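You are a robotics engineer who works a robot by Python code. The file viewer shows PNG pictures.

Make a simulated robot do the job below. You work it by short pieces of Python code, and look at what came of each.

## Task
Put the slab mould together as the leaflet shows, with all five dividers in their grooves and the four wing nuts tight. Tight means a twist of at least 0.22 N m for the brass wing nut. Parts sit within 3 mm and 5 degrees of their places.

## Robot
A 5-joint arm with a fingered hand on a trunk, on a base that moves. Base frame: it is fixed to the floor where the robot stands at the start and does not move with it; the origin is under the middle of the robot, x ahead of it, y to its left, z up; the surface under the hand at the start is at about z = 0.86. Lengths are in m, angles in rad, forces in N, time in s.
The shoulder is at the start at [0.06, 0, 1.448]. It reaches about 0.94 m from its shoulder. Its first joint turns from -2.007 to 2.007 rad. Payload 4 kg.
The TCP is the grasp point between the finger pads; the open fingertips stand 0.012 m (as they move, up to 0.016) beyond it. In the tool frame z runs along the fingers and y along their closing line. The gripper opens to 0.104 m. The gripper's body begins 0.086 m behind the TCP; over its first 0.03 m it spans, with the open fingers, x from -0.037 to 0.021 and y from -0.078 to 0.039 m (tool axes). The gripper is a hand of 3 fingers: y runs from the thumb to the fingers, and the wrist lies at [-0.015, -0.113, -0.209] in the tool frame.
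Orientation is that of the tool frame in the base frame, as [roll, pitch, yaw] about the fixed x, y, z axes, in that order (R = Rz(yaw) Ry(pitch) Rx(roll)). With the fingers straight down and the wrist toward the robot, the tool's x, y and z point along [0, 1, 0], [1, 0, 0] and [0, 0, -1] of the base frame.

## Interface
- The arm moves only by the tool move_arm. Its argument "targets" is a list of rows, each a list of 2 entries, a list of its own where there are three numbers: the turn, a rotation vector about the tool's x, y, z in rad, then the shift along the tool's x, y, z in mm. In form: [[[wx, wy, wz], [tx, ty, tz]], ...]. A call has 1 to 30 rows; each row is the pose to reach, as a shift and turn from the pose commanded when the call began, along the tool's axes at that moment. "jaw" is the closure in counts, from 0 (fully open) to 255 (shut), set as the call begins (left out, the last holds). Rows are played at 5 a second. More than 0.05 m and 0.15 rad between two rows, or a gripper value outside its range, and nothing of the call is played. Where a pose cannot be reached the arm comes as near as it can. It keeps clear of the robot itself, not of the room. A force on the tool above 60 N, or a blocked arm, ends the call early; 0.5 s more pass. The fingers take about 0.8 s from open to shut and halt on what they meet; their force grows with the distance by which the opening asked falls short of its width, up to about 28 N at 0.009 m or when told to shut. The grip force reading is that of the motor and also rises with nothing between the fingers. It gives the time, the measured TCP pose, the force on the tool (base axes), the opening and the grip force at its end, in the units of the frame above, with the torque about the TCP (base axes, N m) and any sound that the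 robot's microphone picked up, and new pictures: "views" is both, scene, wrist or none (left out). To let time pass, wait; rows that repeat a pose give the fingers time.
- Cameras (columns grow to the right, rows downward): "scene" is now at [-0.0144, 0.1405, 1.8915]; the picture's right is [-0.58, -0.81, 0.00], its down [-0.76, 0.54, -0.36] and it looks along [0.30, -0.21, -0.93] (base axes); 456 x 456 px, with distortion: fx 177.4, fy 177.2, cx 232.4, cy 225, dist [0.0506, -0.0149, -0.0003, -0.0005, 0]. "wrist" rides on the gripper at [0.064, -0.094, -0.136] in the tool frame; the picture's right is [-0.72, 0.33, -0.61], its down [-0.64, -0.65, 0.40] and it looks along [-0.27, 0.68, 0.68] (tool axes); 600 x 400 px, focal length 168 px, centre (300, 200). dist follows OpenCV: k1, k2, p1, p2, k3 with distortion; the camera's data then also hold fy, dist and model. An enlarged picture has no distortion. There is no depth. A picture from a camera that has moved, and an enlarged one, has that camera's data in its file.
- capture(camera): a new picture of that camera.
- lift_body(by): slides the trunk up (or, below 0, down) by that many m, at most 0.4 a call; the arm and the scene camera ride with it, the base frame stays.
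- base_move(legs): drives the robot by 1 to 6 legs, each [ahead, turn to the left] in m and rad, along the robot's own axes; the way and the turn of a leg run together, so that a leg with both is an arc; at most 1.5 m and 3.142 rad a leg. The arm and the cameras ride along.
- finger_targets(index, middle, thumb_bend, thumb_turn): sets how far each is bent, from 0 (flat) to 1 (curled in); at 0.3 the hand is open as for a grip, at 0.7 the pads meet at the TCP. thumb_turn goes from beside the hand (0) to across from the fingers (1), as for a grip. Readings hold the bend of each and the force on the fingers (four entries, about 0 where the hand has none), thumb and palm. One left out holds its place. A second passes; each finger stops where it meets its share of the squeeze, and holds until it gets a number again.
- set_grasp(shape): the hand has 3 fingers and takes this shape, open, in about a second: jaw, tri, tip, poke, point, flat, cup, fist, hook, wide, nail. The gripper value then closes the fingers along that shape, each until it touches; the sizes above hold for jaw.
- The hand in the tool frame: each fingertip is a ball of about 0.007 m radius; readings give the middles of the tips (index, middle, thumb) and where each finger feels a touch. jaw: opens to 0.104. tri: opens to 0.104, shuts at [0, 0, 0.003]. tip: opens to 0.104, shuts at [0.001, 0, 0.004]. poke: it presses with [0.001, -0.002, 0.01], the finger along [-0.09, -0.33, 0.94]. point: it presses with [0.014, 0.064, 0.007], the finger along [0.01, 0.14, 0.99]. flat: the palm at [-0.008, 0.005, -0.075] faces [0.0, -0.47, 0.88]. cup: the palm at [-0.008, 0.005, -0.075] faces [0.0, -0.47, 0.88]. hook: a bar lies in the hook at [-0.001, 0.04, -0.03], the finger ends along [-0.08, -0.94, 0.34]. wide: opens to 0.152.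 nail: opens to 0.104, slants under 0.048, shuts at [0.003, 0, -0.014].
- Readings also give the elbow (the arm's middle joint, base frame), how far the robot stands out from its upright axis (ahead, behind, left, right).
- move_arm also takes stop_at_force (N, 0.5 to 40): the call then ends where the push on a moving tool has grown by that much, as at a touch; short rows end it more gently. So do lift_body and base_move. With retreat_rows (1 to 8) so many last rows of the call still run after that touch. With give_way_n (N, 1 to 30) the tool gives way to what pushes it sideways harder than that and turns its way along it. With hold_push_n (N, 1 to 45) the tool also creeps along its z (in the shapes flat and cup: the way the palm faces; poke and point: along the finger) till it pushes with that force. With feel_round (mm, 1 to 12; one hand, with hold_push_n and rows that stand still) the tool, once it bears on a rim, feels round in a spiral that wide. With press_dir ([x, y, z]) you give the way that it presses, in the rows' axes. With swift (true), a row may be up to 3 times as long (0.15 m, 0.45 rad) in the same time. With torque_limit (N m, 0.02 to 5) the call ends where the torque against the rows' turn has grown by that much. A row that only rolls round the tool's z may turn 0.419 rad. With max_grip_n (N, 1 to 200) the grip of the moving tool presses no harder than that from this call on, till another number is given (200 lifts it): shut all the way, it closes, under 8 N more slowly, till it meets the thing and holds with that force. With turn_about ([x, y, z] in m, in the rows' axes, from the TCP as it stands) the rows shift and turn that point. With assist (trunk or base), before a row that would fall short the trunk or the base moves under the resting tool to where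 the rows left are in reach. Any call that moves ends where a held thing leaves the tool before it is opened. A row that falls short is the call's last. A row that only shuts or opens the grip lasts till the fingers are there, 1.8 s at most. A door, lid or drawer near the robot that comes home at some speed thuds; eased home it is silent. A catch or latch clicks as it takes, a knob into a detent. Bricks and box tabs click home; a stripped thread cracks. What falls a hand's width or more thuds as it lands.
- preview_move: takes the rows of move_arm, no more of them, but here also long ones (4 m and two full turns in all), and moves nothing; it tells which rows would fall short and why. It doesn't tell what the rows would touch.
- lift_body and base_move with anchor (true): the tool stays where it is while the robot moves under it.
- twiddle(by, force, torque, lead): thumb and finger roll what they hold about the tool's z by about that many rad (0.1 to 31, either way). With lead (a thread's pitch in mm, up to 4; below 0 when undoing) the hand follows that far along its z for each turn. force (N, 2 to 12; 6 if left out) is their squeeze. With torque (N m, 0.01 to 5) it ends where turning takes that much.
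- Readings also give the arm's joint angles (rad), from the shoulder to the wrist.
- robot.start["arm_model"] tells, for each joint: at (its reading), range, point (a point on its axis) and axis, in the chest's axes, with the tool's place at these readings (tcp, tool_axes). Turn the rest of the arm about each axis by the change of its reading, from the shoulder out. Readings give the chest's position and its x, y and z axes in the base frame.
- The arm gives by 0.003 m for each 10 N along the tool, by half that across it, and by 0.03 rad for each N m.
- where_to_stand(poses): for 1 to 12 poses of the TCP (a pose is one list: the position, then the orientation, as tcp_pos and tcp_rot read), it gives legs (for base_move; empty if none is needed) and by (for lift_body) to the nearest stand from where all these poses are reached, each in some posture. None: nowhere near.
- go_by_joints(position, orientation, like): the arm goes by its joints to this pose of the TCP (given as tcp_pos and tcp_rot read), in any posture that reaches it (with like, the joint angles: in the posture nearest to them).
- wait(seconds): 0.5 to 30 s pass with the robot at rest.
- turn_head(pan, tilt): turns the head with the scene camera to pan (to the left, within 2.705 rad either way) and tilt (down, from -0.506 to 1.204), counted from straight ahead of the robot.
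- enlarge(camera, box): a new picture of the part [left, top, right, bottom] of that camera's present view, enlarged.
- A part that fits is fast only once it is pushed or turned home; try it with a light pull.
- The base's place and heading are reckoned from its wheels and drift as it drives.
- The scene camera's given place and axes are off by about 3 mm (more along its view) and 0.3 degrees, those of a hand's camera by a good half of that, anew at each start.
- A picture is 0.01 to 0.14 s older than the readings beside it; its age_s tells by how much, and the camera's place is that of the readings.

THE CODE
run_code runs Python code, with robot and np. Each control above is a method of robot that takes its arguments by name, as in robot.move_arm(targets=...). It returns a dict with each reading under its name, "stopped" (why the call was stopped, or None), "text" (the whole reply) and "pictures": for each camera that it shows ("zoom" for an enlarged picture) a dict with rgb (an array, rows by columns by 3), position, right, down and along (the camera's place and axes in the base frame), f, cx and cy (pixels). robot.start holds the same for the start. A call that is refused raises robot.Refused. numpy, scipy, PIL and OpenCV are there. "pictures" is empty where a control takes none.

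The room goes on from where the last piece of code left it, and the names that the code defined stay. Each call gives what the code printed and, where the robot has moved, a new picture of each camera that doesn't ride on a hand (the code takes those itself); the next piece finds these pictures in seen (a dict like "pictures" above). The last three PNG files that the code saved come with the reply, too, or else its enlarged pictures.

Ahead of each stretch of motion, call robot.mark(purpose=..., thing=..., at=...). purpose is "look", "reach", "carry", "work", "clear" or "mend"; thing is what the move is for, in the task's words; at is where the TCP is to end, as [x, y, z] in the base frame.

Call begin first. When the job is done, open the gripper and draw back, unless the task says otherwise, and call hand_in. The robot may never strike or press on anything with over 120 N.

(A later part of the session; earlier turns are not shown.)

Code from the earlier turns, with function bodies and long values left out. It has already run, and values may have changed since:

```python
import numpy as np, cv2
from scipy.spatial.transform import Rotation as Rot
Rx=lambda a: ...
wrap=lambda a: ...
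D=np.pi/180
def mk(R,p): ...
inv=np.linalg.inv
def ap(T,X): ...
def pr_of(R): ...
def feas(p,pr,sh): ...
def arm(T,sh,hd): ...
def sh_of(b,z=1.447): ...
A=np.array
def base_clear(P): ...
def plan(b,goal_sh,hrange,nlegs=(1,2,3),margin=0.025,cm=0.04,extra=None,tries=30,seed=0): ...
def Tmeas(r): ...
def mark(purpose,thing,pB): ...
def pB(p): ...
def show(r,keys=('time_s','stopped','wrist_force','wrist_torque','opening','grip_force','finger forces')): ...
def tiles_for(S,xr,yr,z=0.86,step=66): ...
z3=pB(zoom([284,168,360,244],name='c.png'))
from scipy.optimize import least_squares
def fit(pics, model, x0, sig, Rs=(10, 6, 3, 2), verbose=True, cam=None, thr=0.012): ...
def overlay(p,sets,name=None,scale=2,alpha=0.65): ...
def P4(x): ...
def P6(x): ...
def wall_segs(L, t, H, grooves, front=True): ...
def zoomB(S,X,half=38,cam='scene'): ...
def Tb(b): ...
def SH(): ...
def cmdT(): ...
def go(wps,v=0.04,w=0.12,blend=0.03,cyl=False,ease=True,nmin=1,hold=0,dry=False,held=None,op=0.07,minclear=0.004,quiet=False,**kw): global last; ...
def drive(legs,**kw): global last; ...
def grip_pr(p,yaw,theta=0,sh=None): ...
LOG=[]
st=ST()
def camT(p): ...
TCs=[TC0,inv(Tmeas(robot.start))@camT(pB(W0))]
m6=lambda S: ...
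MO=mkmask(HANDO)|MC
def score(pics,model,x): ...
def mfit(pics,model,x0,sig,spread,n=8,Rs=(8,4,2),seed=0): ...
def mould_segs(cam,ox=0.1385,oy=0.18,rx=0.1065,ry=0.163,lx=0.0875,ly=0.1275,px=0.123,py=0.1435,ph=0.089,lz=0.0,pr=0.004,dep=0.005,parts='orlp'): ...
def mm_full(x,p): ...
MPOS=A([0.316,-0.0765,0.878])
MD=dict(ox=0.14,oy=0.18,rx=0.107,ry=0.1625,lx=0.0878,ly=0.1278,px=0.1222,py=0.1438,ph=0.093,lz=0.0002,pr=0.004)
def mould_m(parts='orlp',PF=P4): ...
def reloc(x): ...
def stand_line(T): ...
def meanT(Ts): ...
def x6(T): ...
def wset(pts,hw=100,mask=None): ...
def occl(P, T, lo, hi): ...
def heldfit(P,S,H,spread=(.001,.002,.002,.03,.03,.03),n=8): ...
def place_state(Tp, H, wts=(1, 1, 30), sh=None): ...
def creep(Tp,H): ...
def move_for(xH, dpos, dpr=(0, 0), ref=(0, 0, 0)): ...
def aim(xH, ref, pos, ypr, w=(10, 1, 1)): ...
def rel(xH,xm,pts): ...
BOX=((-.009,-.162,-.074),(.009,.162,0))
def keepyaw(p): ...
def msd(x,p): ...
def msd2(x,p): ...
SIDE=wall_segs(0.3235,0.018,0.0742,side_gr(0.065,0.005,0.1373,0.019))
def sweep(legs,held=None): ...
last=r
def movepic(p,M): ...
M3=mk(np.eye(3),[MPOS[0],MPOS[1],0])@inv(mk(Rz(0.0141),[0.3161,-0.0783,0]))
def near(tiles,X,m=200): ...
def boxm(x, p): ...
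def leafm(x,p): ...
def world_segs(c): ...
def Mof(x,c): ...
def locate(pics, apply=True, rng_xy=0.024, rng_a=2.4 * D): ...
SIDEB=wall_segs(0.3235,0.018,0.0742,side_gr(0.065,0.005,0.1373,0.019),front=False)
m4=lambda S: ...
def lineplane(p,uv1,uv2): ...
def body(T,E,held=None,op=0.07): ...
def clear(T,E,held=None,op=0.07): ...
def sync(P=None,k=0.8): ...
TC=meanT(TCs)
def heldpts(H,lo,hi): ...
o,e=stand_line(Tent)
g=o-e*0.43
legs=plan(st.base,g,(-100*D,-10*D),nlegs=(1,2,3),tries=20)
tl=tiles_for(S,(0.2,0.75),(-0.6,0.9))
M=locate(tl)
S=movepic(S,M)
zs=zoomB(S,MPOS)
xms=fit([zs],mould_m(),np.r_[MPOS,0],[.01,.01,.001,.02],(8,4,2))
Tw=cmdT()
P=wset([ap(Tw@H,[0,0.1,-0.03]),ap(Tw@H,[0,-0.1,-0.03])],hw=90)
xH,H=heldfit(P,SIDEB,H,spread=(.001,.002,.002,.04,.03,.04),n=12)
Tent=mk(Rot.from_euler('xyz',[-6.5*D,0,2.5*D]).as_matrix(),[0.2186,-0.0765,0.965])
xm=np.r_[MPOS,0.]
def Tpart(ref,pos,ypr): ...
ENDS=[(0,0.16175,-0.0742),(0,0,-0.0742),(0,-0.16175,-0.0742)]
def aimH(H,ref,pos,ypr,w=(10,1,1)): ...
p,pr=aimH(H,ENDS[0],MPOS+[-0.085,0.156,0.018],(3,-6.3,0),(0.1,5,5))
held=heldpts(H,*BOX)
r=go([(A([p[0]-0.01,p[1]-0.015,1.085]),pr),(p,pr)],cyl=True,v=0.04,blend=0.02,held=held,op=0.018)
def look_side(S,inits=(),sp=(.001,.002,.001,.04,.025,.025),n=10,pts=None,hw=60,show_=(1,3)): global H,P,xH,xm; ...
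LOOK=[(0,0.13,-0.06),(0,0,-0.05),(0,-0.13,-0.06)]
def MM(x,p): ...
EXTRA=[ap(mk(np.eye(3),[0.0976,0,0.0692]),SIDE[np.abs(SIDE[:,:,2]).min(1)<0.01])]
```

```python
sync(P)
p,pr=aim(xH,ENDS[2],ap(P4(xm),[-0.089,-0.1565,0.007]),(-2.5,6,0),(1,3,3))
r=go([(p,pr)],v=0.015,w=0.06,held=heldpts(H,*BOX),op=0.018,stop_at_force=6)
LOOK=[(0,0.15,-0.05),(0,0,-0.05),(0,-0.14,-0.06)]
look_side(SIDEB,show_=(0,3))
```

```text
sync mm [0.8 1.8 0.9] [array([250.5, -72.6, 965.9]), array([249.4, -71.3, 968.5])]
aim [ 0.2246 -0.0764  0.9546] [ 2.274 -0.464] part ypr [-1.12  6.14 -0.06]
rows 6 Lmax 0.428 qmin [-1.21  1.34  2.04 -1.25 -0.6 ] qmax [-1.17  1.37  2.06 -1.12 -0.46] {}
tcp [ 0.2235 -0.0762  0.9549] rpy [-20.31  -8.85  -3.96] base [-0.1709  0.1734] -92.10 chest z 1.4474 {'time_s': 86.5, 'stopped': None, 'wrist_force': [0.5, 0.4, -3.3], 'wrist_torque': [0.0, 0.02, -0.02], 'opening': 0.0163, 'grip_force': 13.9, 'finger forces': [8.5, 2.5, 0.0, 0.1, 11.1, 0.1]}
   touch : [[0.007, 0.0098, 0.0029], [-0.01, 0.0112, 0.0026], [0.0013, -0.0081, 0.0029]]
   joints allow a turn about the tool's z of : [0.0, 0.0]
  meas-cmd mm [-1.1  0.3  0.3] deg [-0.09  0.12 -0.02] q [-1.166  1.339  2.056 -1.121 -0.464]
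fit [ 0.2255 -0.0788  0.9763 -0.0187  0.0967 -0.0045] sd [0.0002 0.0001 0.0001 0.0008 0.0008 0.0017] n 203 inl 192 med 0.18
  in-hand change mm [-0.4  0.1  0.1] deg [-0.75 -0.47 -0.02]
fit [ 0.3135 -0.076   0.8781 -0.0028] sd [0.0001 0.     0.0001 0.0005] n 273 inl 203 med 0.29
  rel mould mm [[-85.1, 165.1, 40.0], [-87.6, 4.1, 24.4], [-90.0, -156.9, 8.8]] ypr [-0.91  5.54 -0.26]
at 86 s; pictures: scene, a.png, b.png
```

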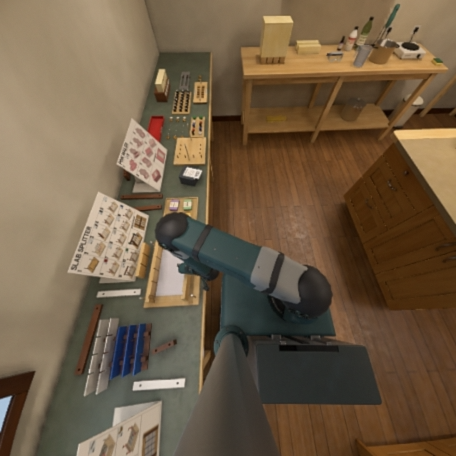

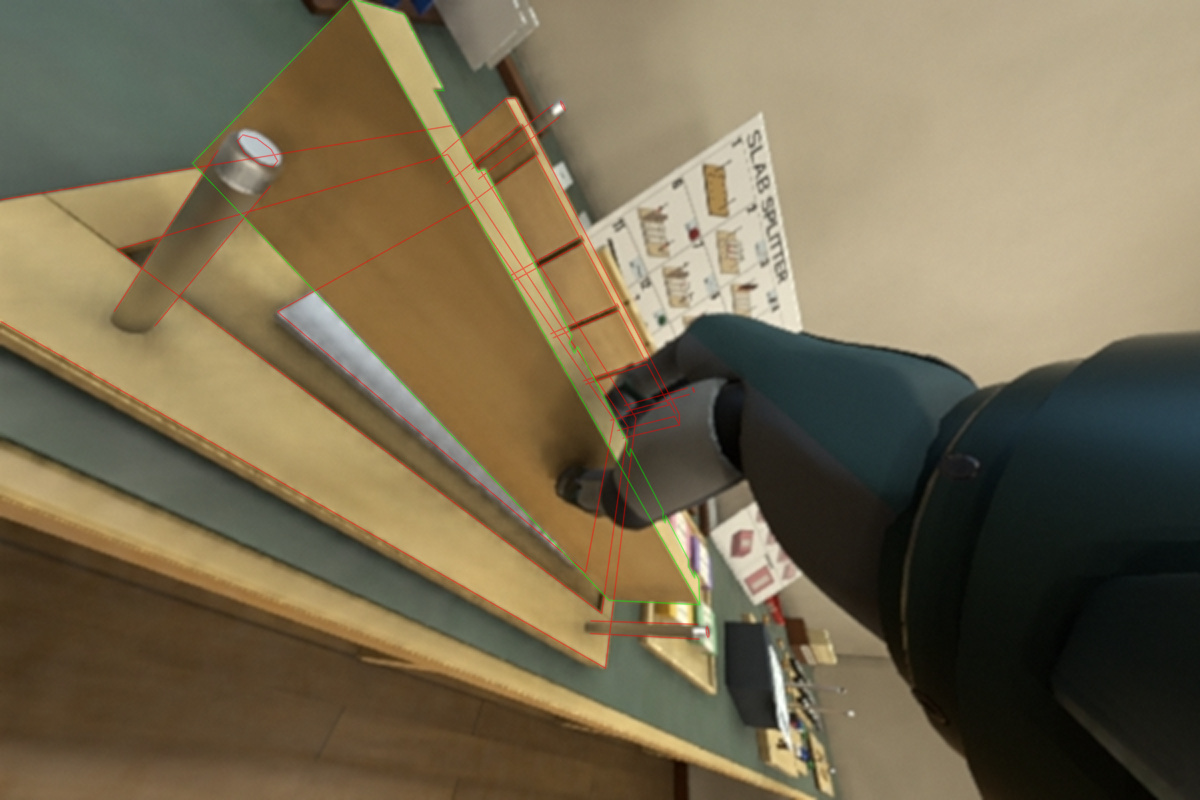

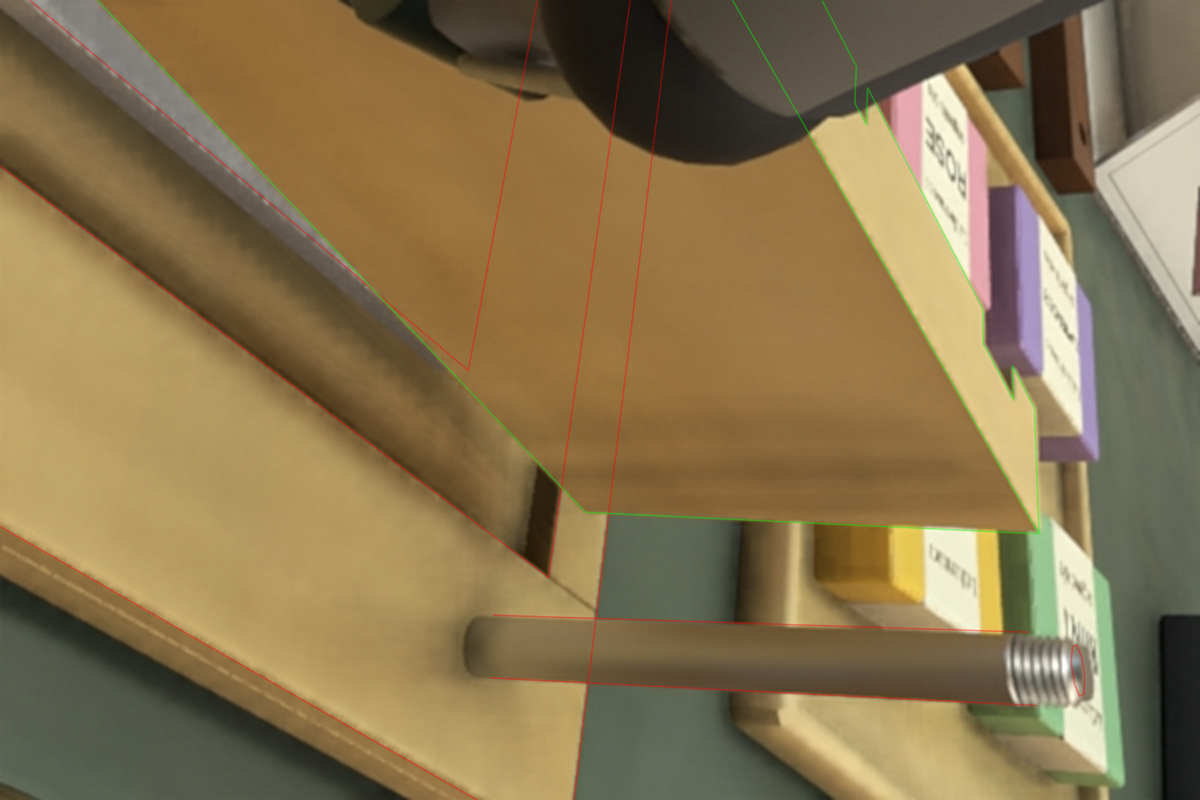

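```python
p0=st.p.copy()
wp=[p0+A(d)/1000 for d in [(-3,-1,-11),(-10,-3,-11.2),(-10,-6,-11.2)]]
r=go([(w,None) for w in wp],v=0.004,blend=0,ease=False,op=0.018)
look_side(SIDEB,show_=(3,))
```

```text
rows 6 Lmax 0.429 qmin [-1.17  1.35  2.03 -1.15 -0.46] qmax [-1.15  1.38  2.05 -1.13 -0.46] {}
tcp [ 0.2137 -0.0823  0.9429] rpy [-20.13  -8.76  -5.4 ] base [-0.1708  0.1733] -92.10 chest z 1.4475 {'time_s': 87.9, 'stopped': None, 'wrist_force': [0.7, -0.4, -2.3], 'wrist_torque': [0.01, -0.03, 0.01], 'opening': 0.0165, 'grip_force': 13.8, 'finger forces': [8.3, 2.8, 0.1, 0.0, 10.9, 0.0]}
   touch : [[0.0066, 0.0094, 0.0019], [-0.0104, 0.0125, 0.0026], [0.0008, -0.0084, 0.0032]]
   joints allow a turn about the tool's z of : [0.0, 0.0]
  meas-cmd mm [-0.9  0.2 -0.5] deg [ 0.1   0.2  -0.16] q [-1.145  1.375  2.042 -1.141 -0.464]
fit [ 0.2145 -0.0836  0.9651 -0.0081  0.1062 -0.0205] sd [0.0003 0.0002 0.0002 0.0012 0.001  0.0021] n 199 inl 174 med 0.21
  in-hand change mm [-0.9 -0.6  0.5] deg [ 0.56 -0.73  1.95]
fit [ 0.3137 -0.0754  0.8784 -0.0035] sd [0.0001 0.     0.0001 0.0006] n 244 inl 219 med 0.20
  rel mould mm [[-97.2, 160.2, 30.1], [-97.6, -0.7, 13.0], [-98.0, -161.5, -4.2]] ypr [-0.27  6.08 -1.17]
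at 88 s; pictures: scene, a.png
```

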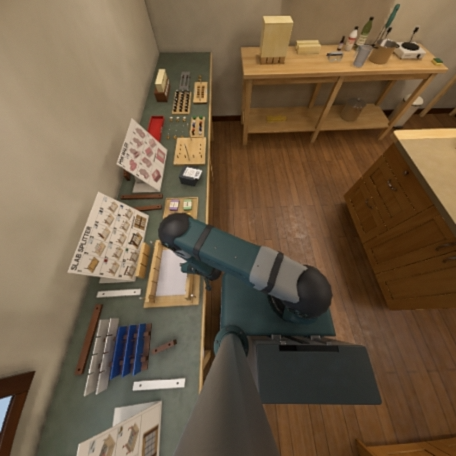

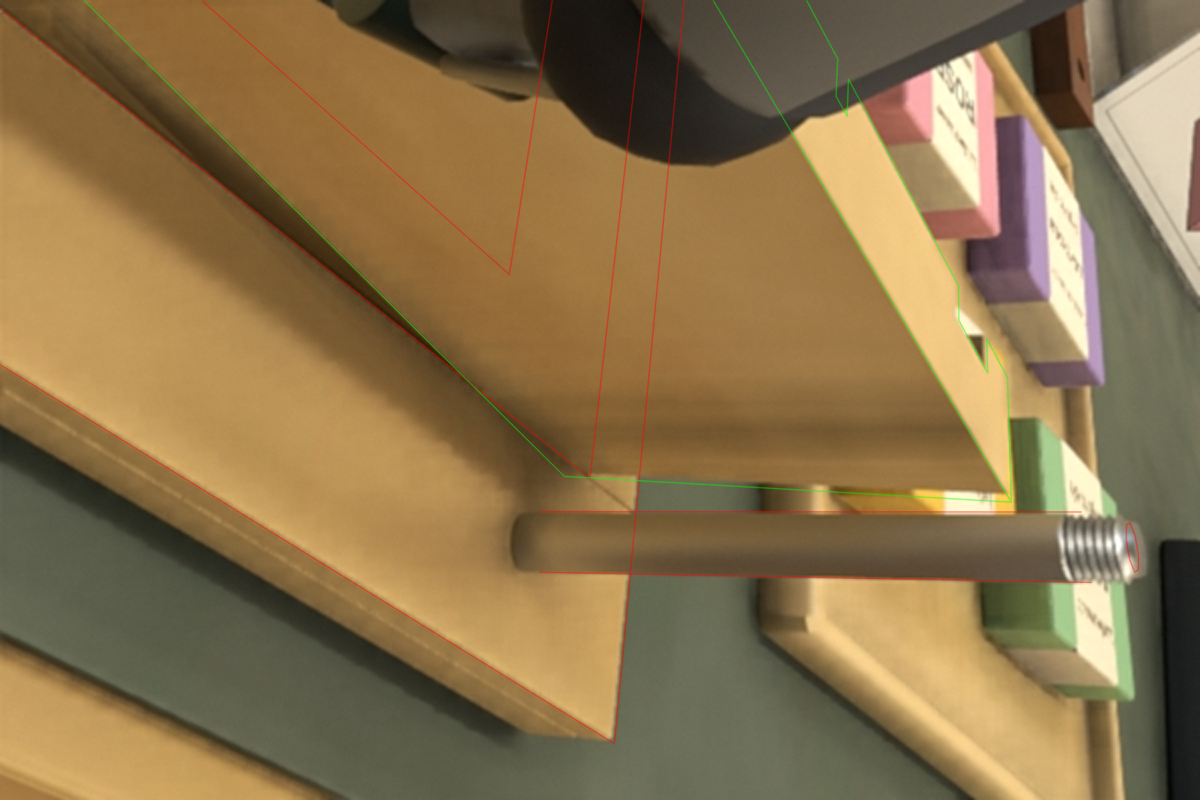

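```python
p0=st.p.copy(); pr0=st.pr.copy(); pr1=pr_of(Rx(-3*D)@cmdT()[:3,:3])[0]
steps=[((0,2.6,-7.6),0.6),((0.3,4.8,-14.5),1.0),((0.5,5.4,-19.3),1.0)]
r=go([(p0+A(d)/1000,pr0+(pr1-pr0)*f) for d,f in steps],v=0.003,w=0.03,blend=0,ease=False,stop_at_force=7,op=0.018)
look_side(SIDEB[[i for i in range(len(SIDEB)) if not (SIDEB[i,:,2]<-0.05).all()]],[x6(P4(xm)@mk(np.eye(3),[-0.0974,0,0.069]))],show_=(0,1,3))
```

```text
rows 7 Lmax 0.441 qmin [-1.16  1.39  1.99 -1.19 -0.52] qmax [-1.15  1.45  2.04 -1.15 -0.48] {}
tcp [ 0.215  -0.0763  0.9256] rpy [-22.93  -9.02  -2.05] base [-0.171   0.1739] -92.10 chest z 1.4475 {'time_s': 89.6, 'stopped': None, 'wrist_force': [0.4, 0.8, 1.8], 'wrist_torque': [-0.02, 0.0, -0.01], 'opening': 0.0166, 'grip_force': 14.4, 'finger forces': [9.2, 2.8, 0.1, 0.0, 11.9, 0.0]}
   touch : [[0.0059, 0.0099, 0.0036], [-0.0105, 0.0112, 0.0021], [0.0016, -0.0081, 0.0031]]
   joints allow a turn about the tool's z of : [0.0, 0.0]
  meas-cmd mm [-0.1  0.7  1.5] deg [ 0.3   0.2  -0.43] q [-1.159  1.445  1.993 -1.183 -0.522]
fit [ 0.2143 -0.078   0.9474  0.      0.0095 -0.0141] sd [0.0004 0.0004 0.0003 0.0028 0.0018 0.0029] n 133 inl 121 med 0.19
  in-hand change mm [ 0.5  1.6 -0.2] deg [-2.74  0.23 -2.53]
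fit [ 0.3125 -0.0766  0.8775 -0.0022] sd [0.0001 0.     0.0001 0.0005] n 212 inl 185 med 0.23
  rel mould mm [[-97.5, 160.8, -2.8], [-97.1, -0.9, -4.3], [-96.8, -162.6, -5.8]] ypr [ 0.13  0.55 -0.81]
at 90 s; pictures: scene, a.png, b.png, c.png
```

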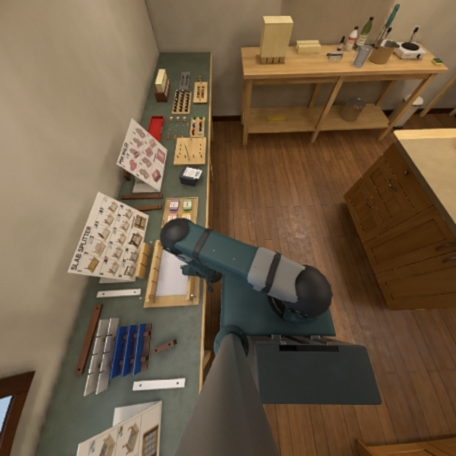

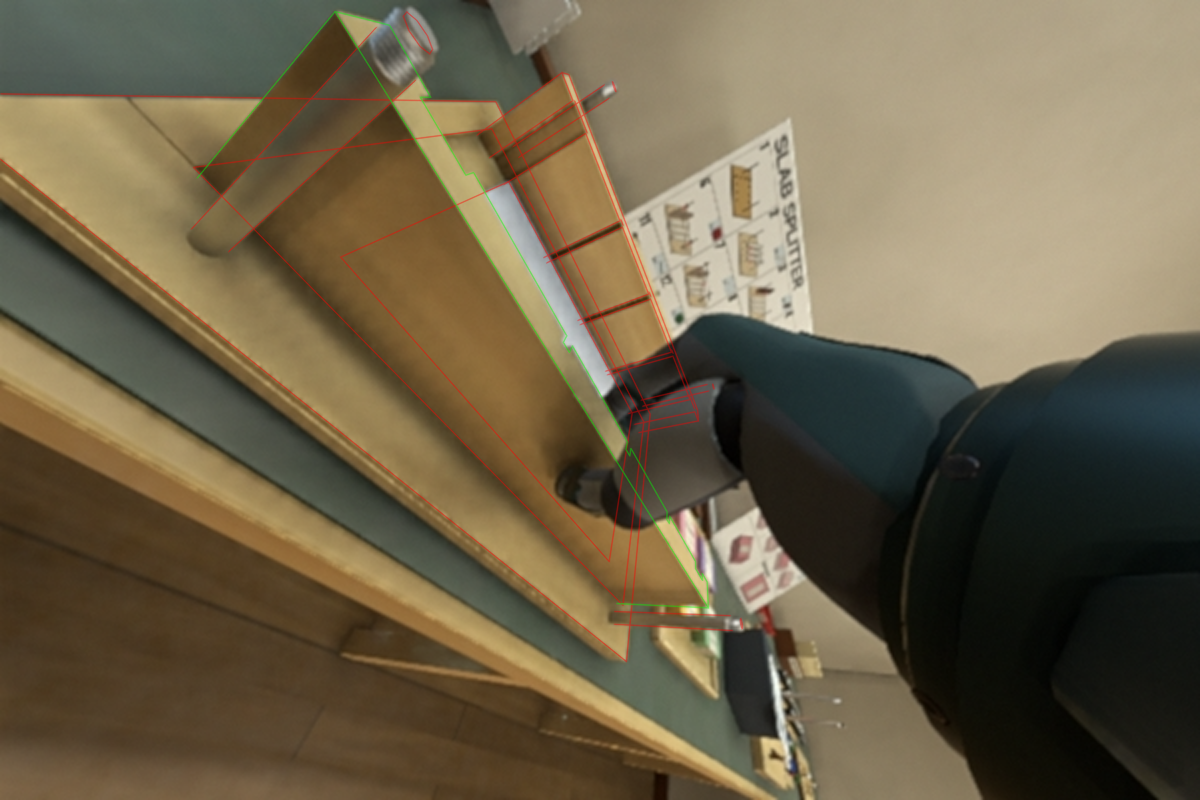

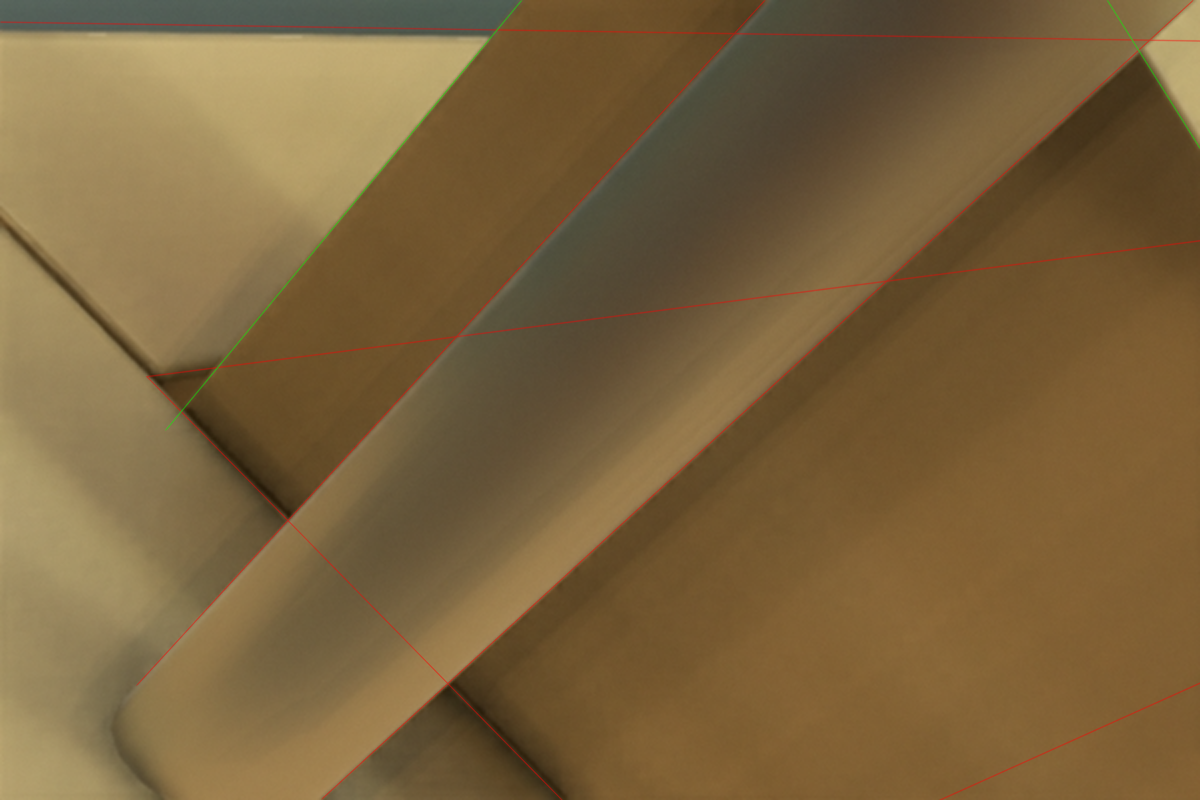

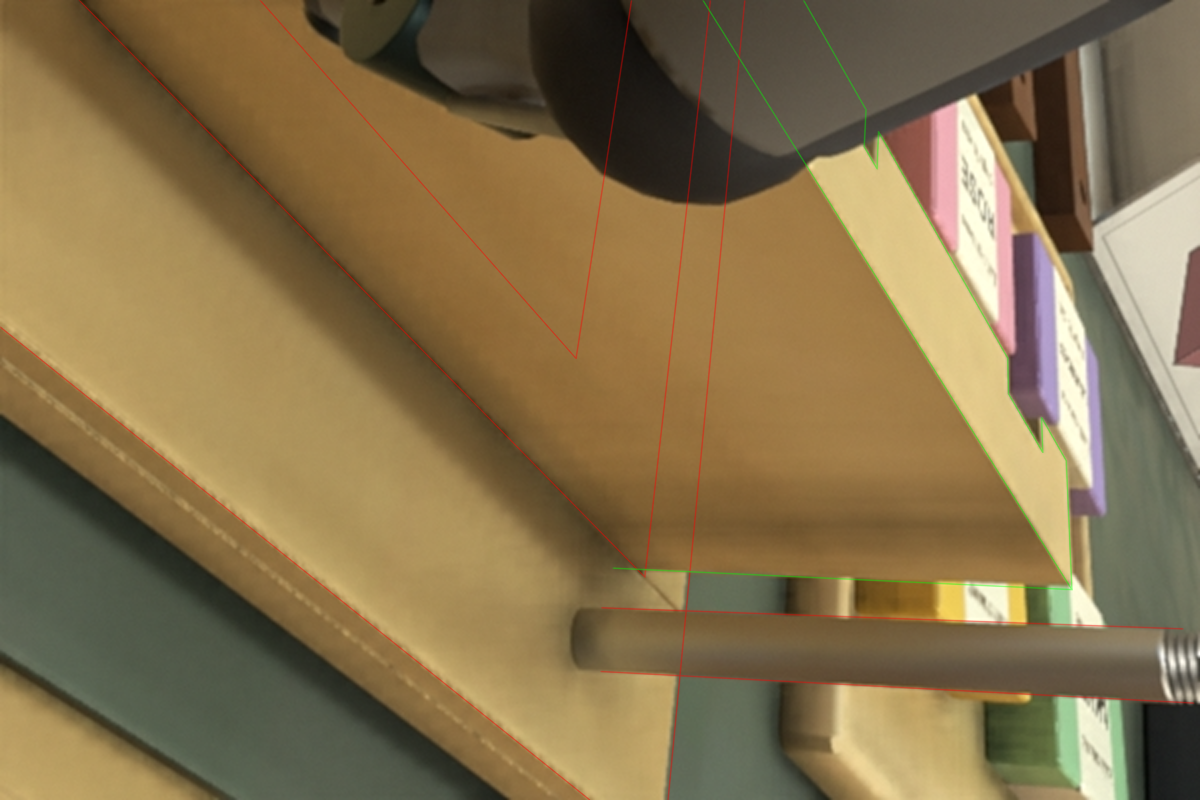

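```python
reloc(xm); xm=np.r_[MPOS[:2],xm[2],0]; sync(P)
mark('clear','second long side wall',st.p+[0.02,0,0.085])
r=go([(st.p,None)],jaw=150,quiet=True)
pE=A([0.497,-0.138,0.975]); prE,f=grip_pr(pE,0); print(f/D)
def preview_at(b,states_):
    # preview poses as if the base stood at b
    M=Tb(st.base)@inv(Tb(b)); sh=sh_of(b,last['chest position'][2]); Ti=inv(cmdT()); rows=[]
    for p,pr in states_:
        T=feas(A(p,float),pr,sh); print('   q,L',arm(T,sh,b[2])[0::2]); d=Ti@M@T; rows.append([Rot.from_matrix(d[:3,:3]).as_rotvec().round(5).tolist(),(d[:3,3]*1000).round(2).tolist()])
    print(robot.preview_move(targets=rows)['text'].split('\n')[0])
r=go([(st.p+[-0.004,0.015,0.045],None),(A([0.26,-0.08,1.015]),prE)],v=0.03,blend=0.015,op=0.045)
for b in ([0.14,-0.25,0],[0.13,-0.255,0.2]):
    preview_at(A(b),[([0.40,-0.15,1.04],prE),([0.316,0.061,1.04],prE),([0.316,0.061,1.0],prE),([0.316,0.061,0.925],prE)])
P=wset([MPOS+[-0.1,0.12,0.05],MPOS+[0.18,-0.06,0.03]],hw=80,mask=MO); overlay(P[0],[MM(xm,P[0])],'a.png',alpha=0.4);
```

```text
sync mm [-2.2  0.4  2.1] [array([218.5, -76.5, 925.6]), array([214.3, -77.1, 926.7])]
-16.25826752848507
rows 6 Lmax 0.429 qmin [-1.19  1.08  2.03 -1.21 -0.52] qmax [-1.17  1.42  2.14 -0.71 -0.45] {}
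tcp [ 0.2602 -0.0804  1.0136] rpy [-16.39  -0.36  -3.72] base [-0.1681  0.1725] -91.97 chest z 1.4474 {'time_s': 92.5, 'stopped': None, 'wrist_force': [-1.1, -0.3, 0.3], 'wrist_torque': [-0.02, 0.0, 0.02], 'opening': 0.0435, 'grip_force': 0.1, 'finger forces': [0.1, 0.1, 0.0, 0.0, 0.0, 0.1]}
   joints allow a turn about the tool's z of : [0.0, 0.0]
  meas-cmd mm [ 0.2 -0.4 -1.4] deg [-0.15 -0.35 -0.29] q [-1.187  1.084  2.072 -0.717 -0.45 ]
   q,L (array([-0.4717,  1.2606,  2.697 , -1.5131, -0.4513]), np.float64(0.22643909035917306))
   q,L (array([-1.2192,  1.0396,  2.4952, -1.0903, -0.4513]), np.float64(0.29167420176413666))
   q,L (array([-1.2192,  1.1812,  2.4025, -1.1392, -0.4513]), np.float64(0.320707406650084))
   q,L (array([-1.2192,  1.4187,  2.2038, -1.178 , -0.4513]), np.float64(0.38054515763965496))
would fall short: row 1, 2, 3, 4 (row 1: the arm can't take that pose from this posture; short by 0.301 m and 0.646 rad; another posture of the arm reaches the last pose; with assist the robot looks for a place from which the rows are in reach)
   q,L (array([-0.2229,  1.2388,  2.6869, -1.4811, -0.4513]), np.float64(0.22976328202312876))
   q,L (array([-0.9801,  1.0422,  2.5004, -1.0981, -0.4513]), np.float64(0.29000816403921953))
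   q,L (array([-0.9801,  1.184 ,  2.4074, -1.1469, -0.4513]), np.float64(0.3191929446508411))
   q,L (array([-0.9801,  1.4215,  2.2082, -1.1851, -0.4513]), np.float64(0.37926970909583907))
would fall short: row 1, 2, 3, 4 (row 1: the arm can't take that pose from this posture; short by 0.365 m and 0.908 rad; another posture of the arm reaches the last pose; with assist the robot looks for a place from which the rows are in reach)
at 92 s; pictures: scene, a.png
```

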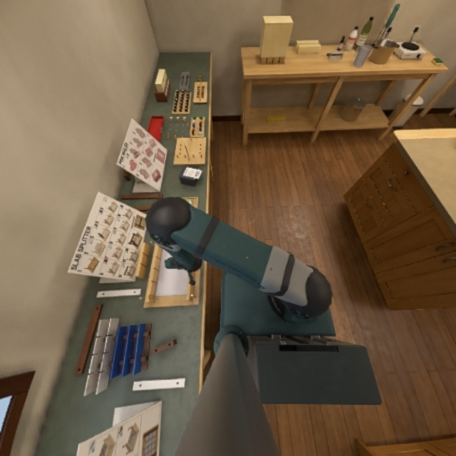

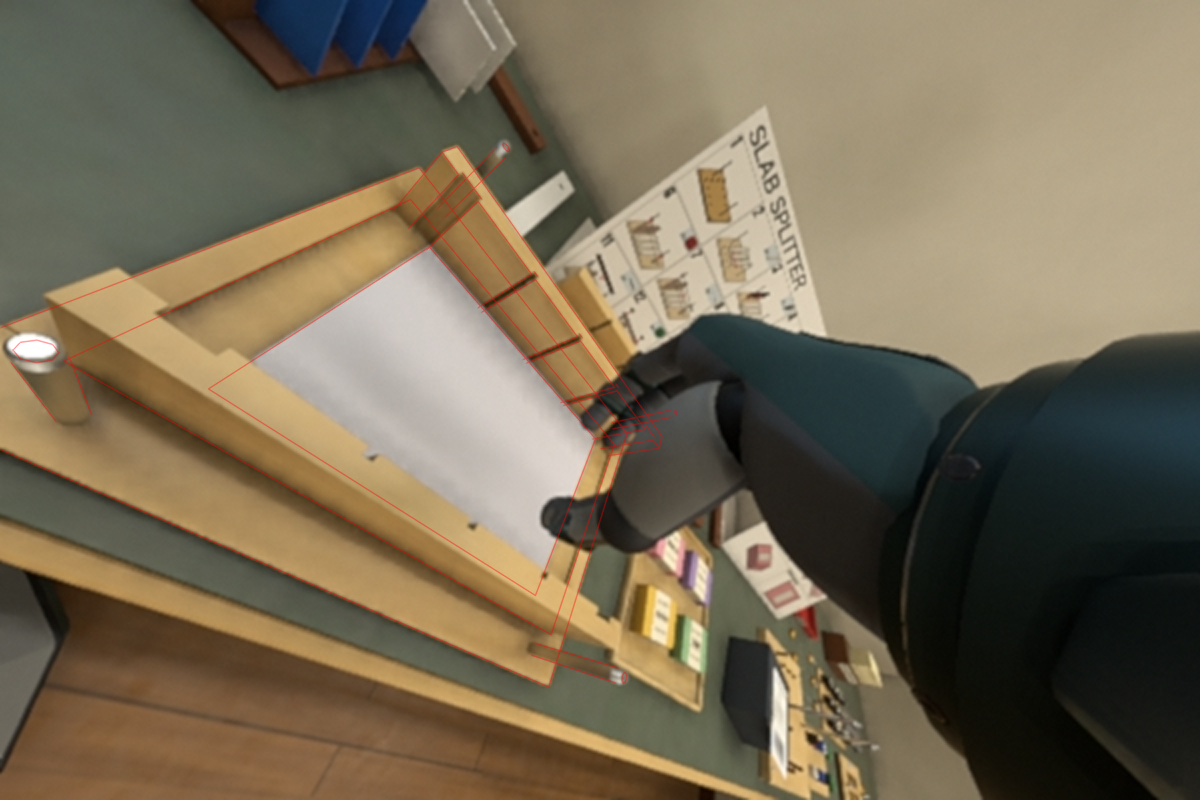

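```python
for b in ([0.14,-0.25,0],[0.13,-0.255,0.2]):
    preview_at(A(b),[([0.316,0.061,1.04],prE),([0.316,0.061,1.0],prE),([0.316,0.061,0.925],prE)])
def end_gr(p=0.0295,w=0.005,d=0.005): return [(-p,w,d),(p,w,d)]
def mend(x,p): return ap(P4(x),wall_segs(x[4],0.018,x[2]-0.86,end_gr(x[5],x[6])))
xE=mfit([movepic(z3,M3)],mend,[0.497,-0.138,0.934,0,0.185,0.0295,0.005],[.01,.01,.003,.03,.005,.002,.001],[.002,.002,0,.01,0,0,0],n=6)
S=pB(robot.capture(camera='scene')['pictures']['scene']); zs=zoomB(S,[0.497,-0.138,0.9],half=30); overlay(zs,[mend(xE,0)],'a.png');
```

```text
q,L (array([-1.2192,  1.0396,  2.4952, -1.0903, -0.4513]), np.float64(0.29167420176413666))
   q,L (array([-1.2192,  1.1812,  2.4025, -1.1392, -0.4513]), np.float64(0.320707406650084))
   q,L (array([-1.2192,  1.4187,  2.2038, -1.178 , -0.4513]), np.float64(0.38054515763965496))
would fall short: row 1, 2, 3 (row 1: the arm would meet the robot's body; short by 0.046 m and 0.017 rad; another posture of the arm reaches the last pose; with assist the robot looks for a place from which the rows are in reach)
   q,L (array([-0.9801,  1.0422,  2.5004, -1.0981, -0.4513]), np.float64(0.29000816403921953))
   q,L (array([-0.9801,  1.184 ,  2.4074, -1.1469, -0.4513]), np.float64(0.3191929446508411))
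   q,L (array([-0.9801,  1.4215,  2.2082, -1.1851, -0.4513]), np.float64(0.37926970909583907))
would fall short: row 1, 2, 3 (row 1: the arm would meet the robot's body; short by 0.072 m and 0.105 rad; another posture of the arm reaches the last pose; with assist the robot looks for a place from which the rows are in reach)
scores [47, 47, 47, 47, 47, 47]
fit [ 0.4958 -0.139   0.9338  0.0016  0.1861  0.03    0.0048] sd [0.0005 0.0005 0.0007 0.0047 0.0011 0.0004 0.0006] n 50 inl 50 med 0.08
at 92 s; pictures: scene, a.png
```

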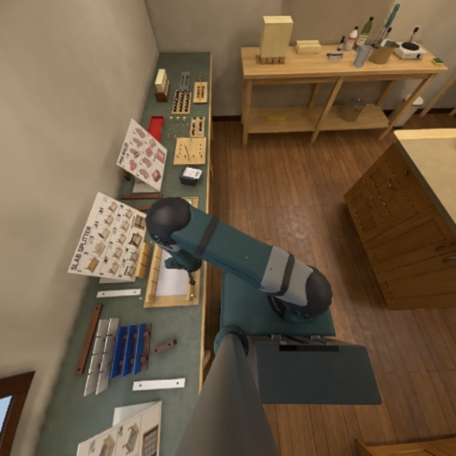

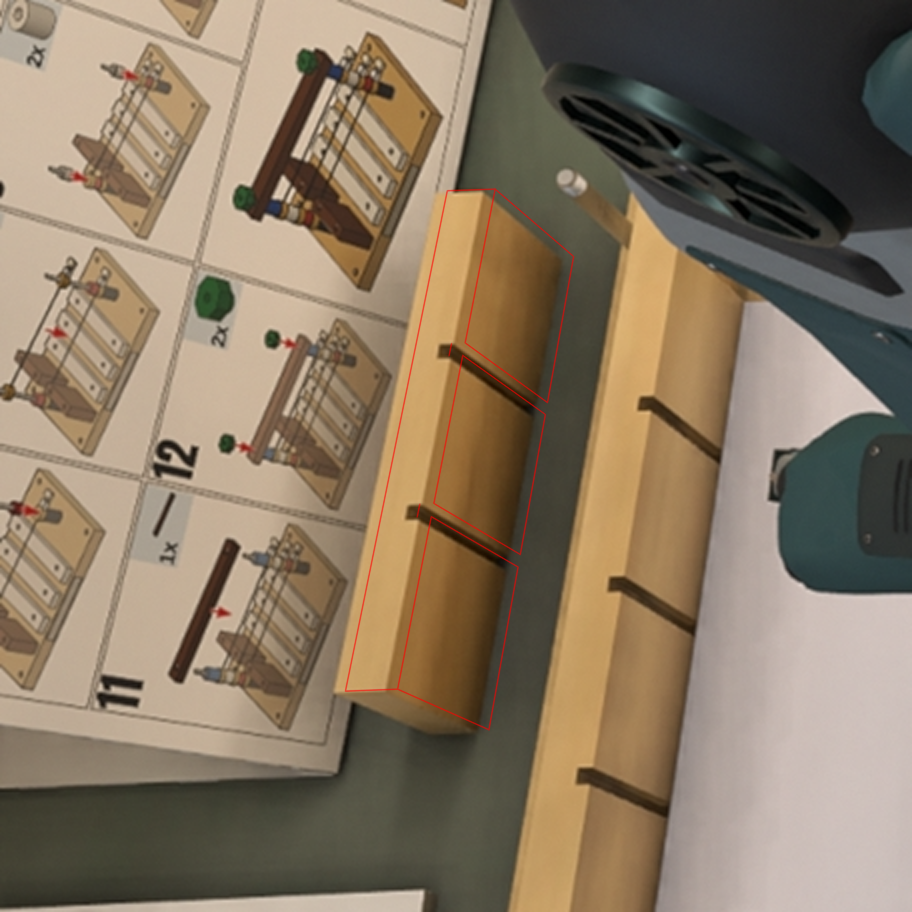

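```python
for b in ([0.10,-0.275,-15*D],[0.08,-0.282,-20*D],[0.06,-0.29,-20*D],[0.05,-0.295,0*D]):
    sh=sh_of(b); pr,f=grip_pr([0.316,0.061,1.0],90*D,sh=sh); print(b,'phi %.1f'%(f/D),'r %.3f'%np.hypot(0.316-sh[0],0.061-sh[1]),[c.round(3) for c in base_clear(A([b]))])
    preview_at(A(b),[([0.316,0.061,1.04],pr),([0.316,0.061,1.0],pr),([0.316,0.061,0.925],pr)])
```

```text
[0.1, -0.275, -0.2617993877991494] phi -19.2 r 0.385 [array([0.012]), array([0.049])]
   q,L (array([-1.4219,  1.0105,  2.3703, -0.9552, -0.5234]), np.float64(0.33062696929367125))
   q,L (array([-1.4219,  1.1456,  2.2841, -1.0041, -0.5234]), np.float64(0.356780938067268))
   q,L (array([-1.4219,  1.3801,  2.0947, -1.0491, -0.5234]), np.float64(0.41185825478902627))
every row is in reach
[0.08, -0.282, -0.3490658503988659] phi -21.0 r 0.405 [array([0.012]), array([0.058])]
   q,L (array([-1.4763,  1.0103,  2.3219, -0.9198, -0.5673]), np.float64(0.34538542543555056))
   q,L (array([-1.4763,  1.1427,  2.2373, -0.9676, -0.5673]), np.float64(0.37069710967427416))
   q,L (array([-1.4763,  1.375 ,  2.0502, -1.0127, -0.5673]), np.float64(0.42429494491308095))
every row is in reach
[0.06, -0.29, -0.3490658503988659] phi -22.8 r 0.422 [array([0.012]), array([0.078])]
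   q,L (array([-1.4453,  1.014 ,  2.2825, -0.8979, -0.6091]), np.float64(0.3572688590736565))
   q,L (array([-1.4453,  1.1442,  2.1988, -0.9444, -0.6091]), np.float64(0.3820031725048716))
   q,L (array([-1.4453,  1.3746,  2.0128, -0.9888, -0.6091]), np.float64(0.43455324508772936))
every row is in reach
[0.05, -0.295, 0.0] phi -24.4 r 0.411 [array([0.012]), array([0.133])]
   q,L (array([-1.0687,  1.024 ,  2.3143, -0.9534, -0.6468]), np.float64(0.34769394050943486))
   q,L (array([-1.0687,  1.1558,  2.2286, -0.9994, -0.6468]), np.float64(0.37328210403615364))
   q,L (array([-1.0687,  1.3871,  2.0394, -1.0416, -0.6468]), np.float64(0.4272649979008129))
every row is in reach
at 92 s; pictures: scene
```

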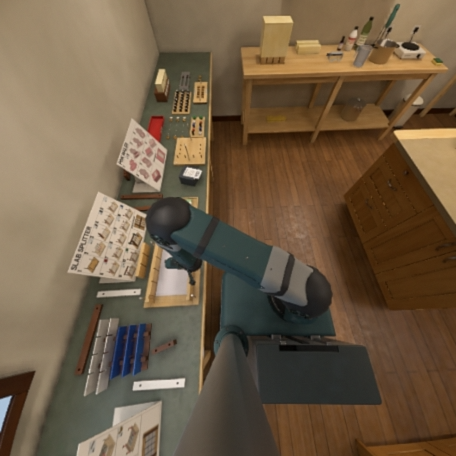

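```python
END=wall_segs(0.186,0.018,0.0742,end_gr(0.03,0.005))
pE=A([0.497,-0.139,0.968]); prE,f=grip_pr(pE,0)
mark('reach','first end wall',[0.497,-0.139,0.92])
r=go([(A([0.47,-0.132,0.995]),prE),(pE,prE)],v=0.04,blend=0.015,op=0.04,jaw=160)
P=wset([xE[:3]+[0,0.05,-0.03],xE[:3]+[0,-0.05,-0.03]],hw=70,mask=MO); TCs.append(inv(Tmeas(r))@camT(P[0])); sync(P)
xE2=mfit(P,m4(END),xE[:4],[.01,.01,.005,.03],[.003,.002,.001,.01],n=8)
overlay(P[0],[m4(END)(xE2,0)],'a.png')
```

```text
rows 9 Lmax 0.651 qmin [-1.25  1.09  0.95 -0.68 -0.45] qmax [-1.19  1.52  2.03 -0.03 -0.45] {'splitter leaflet': 0.05}
tcp [ 0.498  -0.1389  0.9682] rpy [-16.1   -0.14  -0.46] base [-0.168   0.1726] -91.97 chest z 1.4475 {'time_s': 94.8, 'stopped': None, 'wrist_force': [0.2, -0.7, -0.2], 'wrist_torque': [0.01, 0.02, 0.0], 'opening': 0.0398, 'grip_force': 0.0, 'finger forces': [0.0, 0.1, 0.1, 0.0, 0.0, 0.1]}
   joints allow a turn about the tool's z of : [0.0, 0.0]
  meas-cmd mm [1.  0.1 0.2] deg [ 0.22 -0.14 -0.46] q [-1.246  1.529  0.934 -0.017 -0.447]
  sync mm [1.5 0.1 0.3] [array([ 498. , -138.9,  968.2]), array([ 499. , -138.8,  968.3])]
scores [200, 200, 200, 200, 200, 153, 146, 13]
fit [ 0.4965 -0.1374  0.9343  0.0008] sd [0.0001 0.0001 0.0001 0.0006] n 251 inl 246 med 0.25
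at 95 s; pictures: scene, a.png
```

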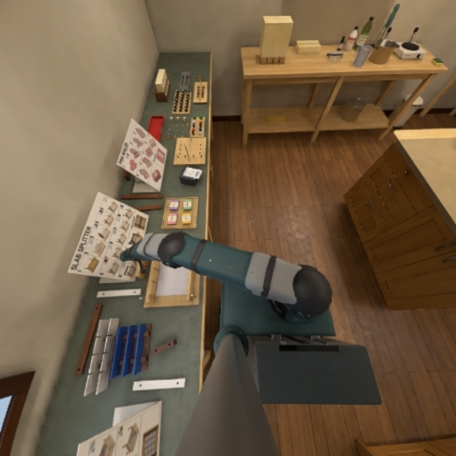

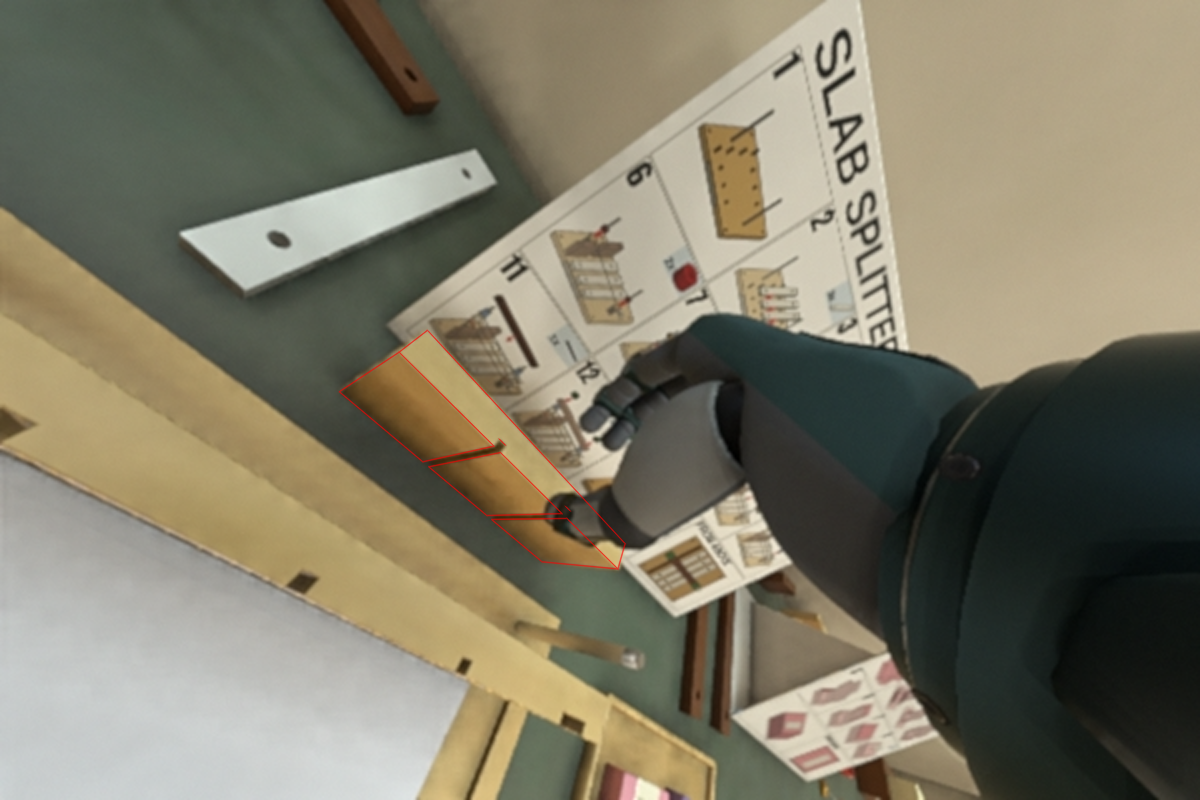

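```python
pG=A([xE2[0],xE2[1]+0.001,0.9212]); prE,f=grip_pr(pG,xE2[3])
r=go([(pG,prE)],v=0.02,op=0.04,stop_at_force=6); assert not r['stopped']
r=go([(st.p,None)],jaw=255,max_grip_n=12,quiet=True); show(r)
mark('carry','first end wall',[0.316,0.061,0.934])
BOX=((-.009,-.093,-.0742),(.009,.093,0)); H=inv(cmdT())@P4(xE2); held=heldpts(H,*BOX)
sh=SH(); a=st.base[2]+1.42; pC=np.r_[sh[:2]+0.41*A([np.cos(a),np.sin(a)]),1.06]
r=go([(st.p+[0,0,0.135],None),(pC,None)],v=0.04,blend=0.015,op=0.018,held=held,cyl=True)
Tp=cmdT()@H; P=wset([ap(Tp,[0,0.05,-0.035]),ap(Tp,[0,-0.05,-0.035])],hw=70)
xH,H=heldfit(P,END,H,n=12); overlay(P[0],[ap(P6(xH),END)],'a.png'); print(H)
```

```text
rows 4 Lmax 0.671 qmin [-1.25  1.55  0.77 -0.02 -0.45] qmax [-1.25  1.68  0.92 -0.   -0.45] {'splitter leaflet': 0.028}
tcp [ 0.4964 -0.1377  0.9216] rpy [-16.33   0.09  -0.01] base [-0.1679  0.1726] -91.97 chest z 1.4475 {'time_s': 97.1, 'stopped': None, 'wrist_force': [0.0, -0.7, 0.0], 'wrist_torque': [0.02, 0.03, -0.01], 'opening': 0.0398, 'grip_force': 0.1, 'finger forces': [0.1, 0.0, 0.0, 0.0, 0.0, 0.0]}
   joints allow a turn about the tool's z of : [0.0, 0.0]
  meas-cmd mm [-0.1 -1.3  0.4] deg [-0.12  0.09 -0.05] q [-1.248  1.681  0.761  0.002 -0.452]
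tcp [ 0.4963 -0.1376  0.9213] rpy [-16.21  -0.03  -0.32] base [-0.1679  0.1726] -91.97 chest z 1.4475 {'time_s': 99.0, 'stopped': None, 'wrist_force': [-0.2, 0.2, 0.0], 'wrist_torque': [-0.01, -0.01, 0.02], 'opening': 0.0133, 'grip_force': 12.1, 'finger forces': [7.1, 3.9, 0.0, 0.0, 10.8, 0.0]}
   mean force : [0.25, -0.17, 0.26]
   touch : [[0.0065, 0.0058, 0.004], [-0.0108, 0.0055, 0.0035], [-0.0002, -0.0125, 0.0018]]
   joints allow a turn about the tool's z of : [0.0, 0.0]
rows 13 Lmax 0.664 qmin [-1.42  0.93  0.84 -0.82 -0.45] qmax [-1.25  1.62  2.34 -0.02 -0.45] {'splitter leaflet': 0.036}
tcp [0.234  0.0358 1.0597] rpy [-16.44  -0.03  10.05] base [-0.1679  0.1726] -91.97 chest z 1.4475 {'time_s': 102.0, 'stopped': None, 'wrist_force': [0.4, 0.1, -1.9], 'wrist_torque': [0.01, 0.0, 0.0], 'opening': 0.0114, 'grip_force': 12.5, 'finger forces': [7.0, 3.6, 0.0, 0.0, 10.5, 0.0]}
   touch : [[0.0062, 0.0052, 0.004], [-0.0111, 0.0058, 0.0038], [-0.0003, -0.0123, 0.003]]
   joints allow a turn about the tool's z of : [0.0, 0.0]
  meas-cmd mm [ 0.9 -0.7 -0.3] deg [-0.23 -0.07  0.06] q [-1.421  0.932  2.332 -0.822 -0.454]
scores [209, 209, 108, 99, 79, 78, 77, 77, 65, 53, 41, 39]
fit [ 0.23    0.0354  1.0722  0.177  -0.0043 -0.0225] sd [0.0001 0.     0.0001 0.0007 0.001  0.0009] n 272 inl 254 med 0.19
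  in-hand change mm [-4.1  0.7 -0.1] deg [ 0.04 -1.24  0.26]  part yaw,roll,pitch [10.14 -0.24 -1.29]
[[-0.0017  0.9601 -0.2797 -0.0039]
 [ 0.9998 -0.0045 -0.0217 -0.0041]
 [-0.0221 -0.2797 -0.9598 -0.0124]
 [ 0.      0.      0.      1.    ]]
at 102 s; pictures: scene, a.png
```

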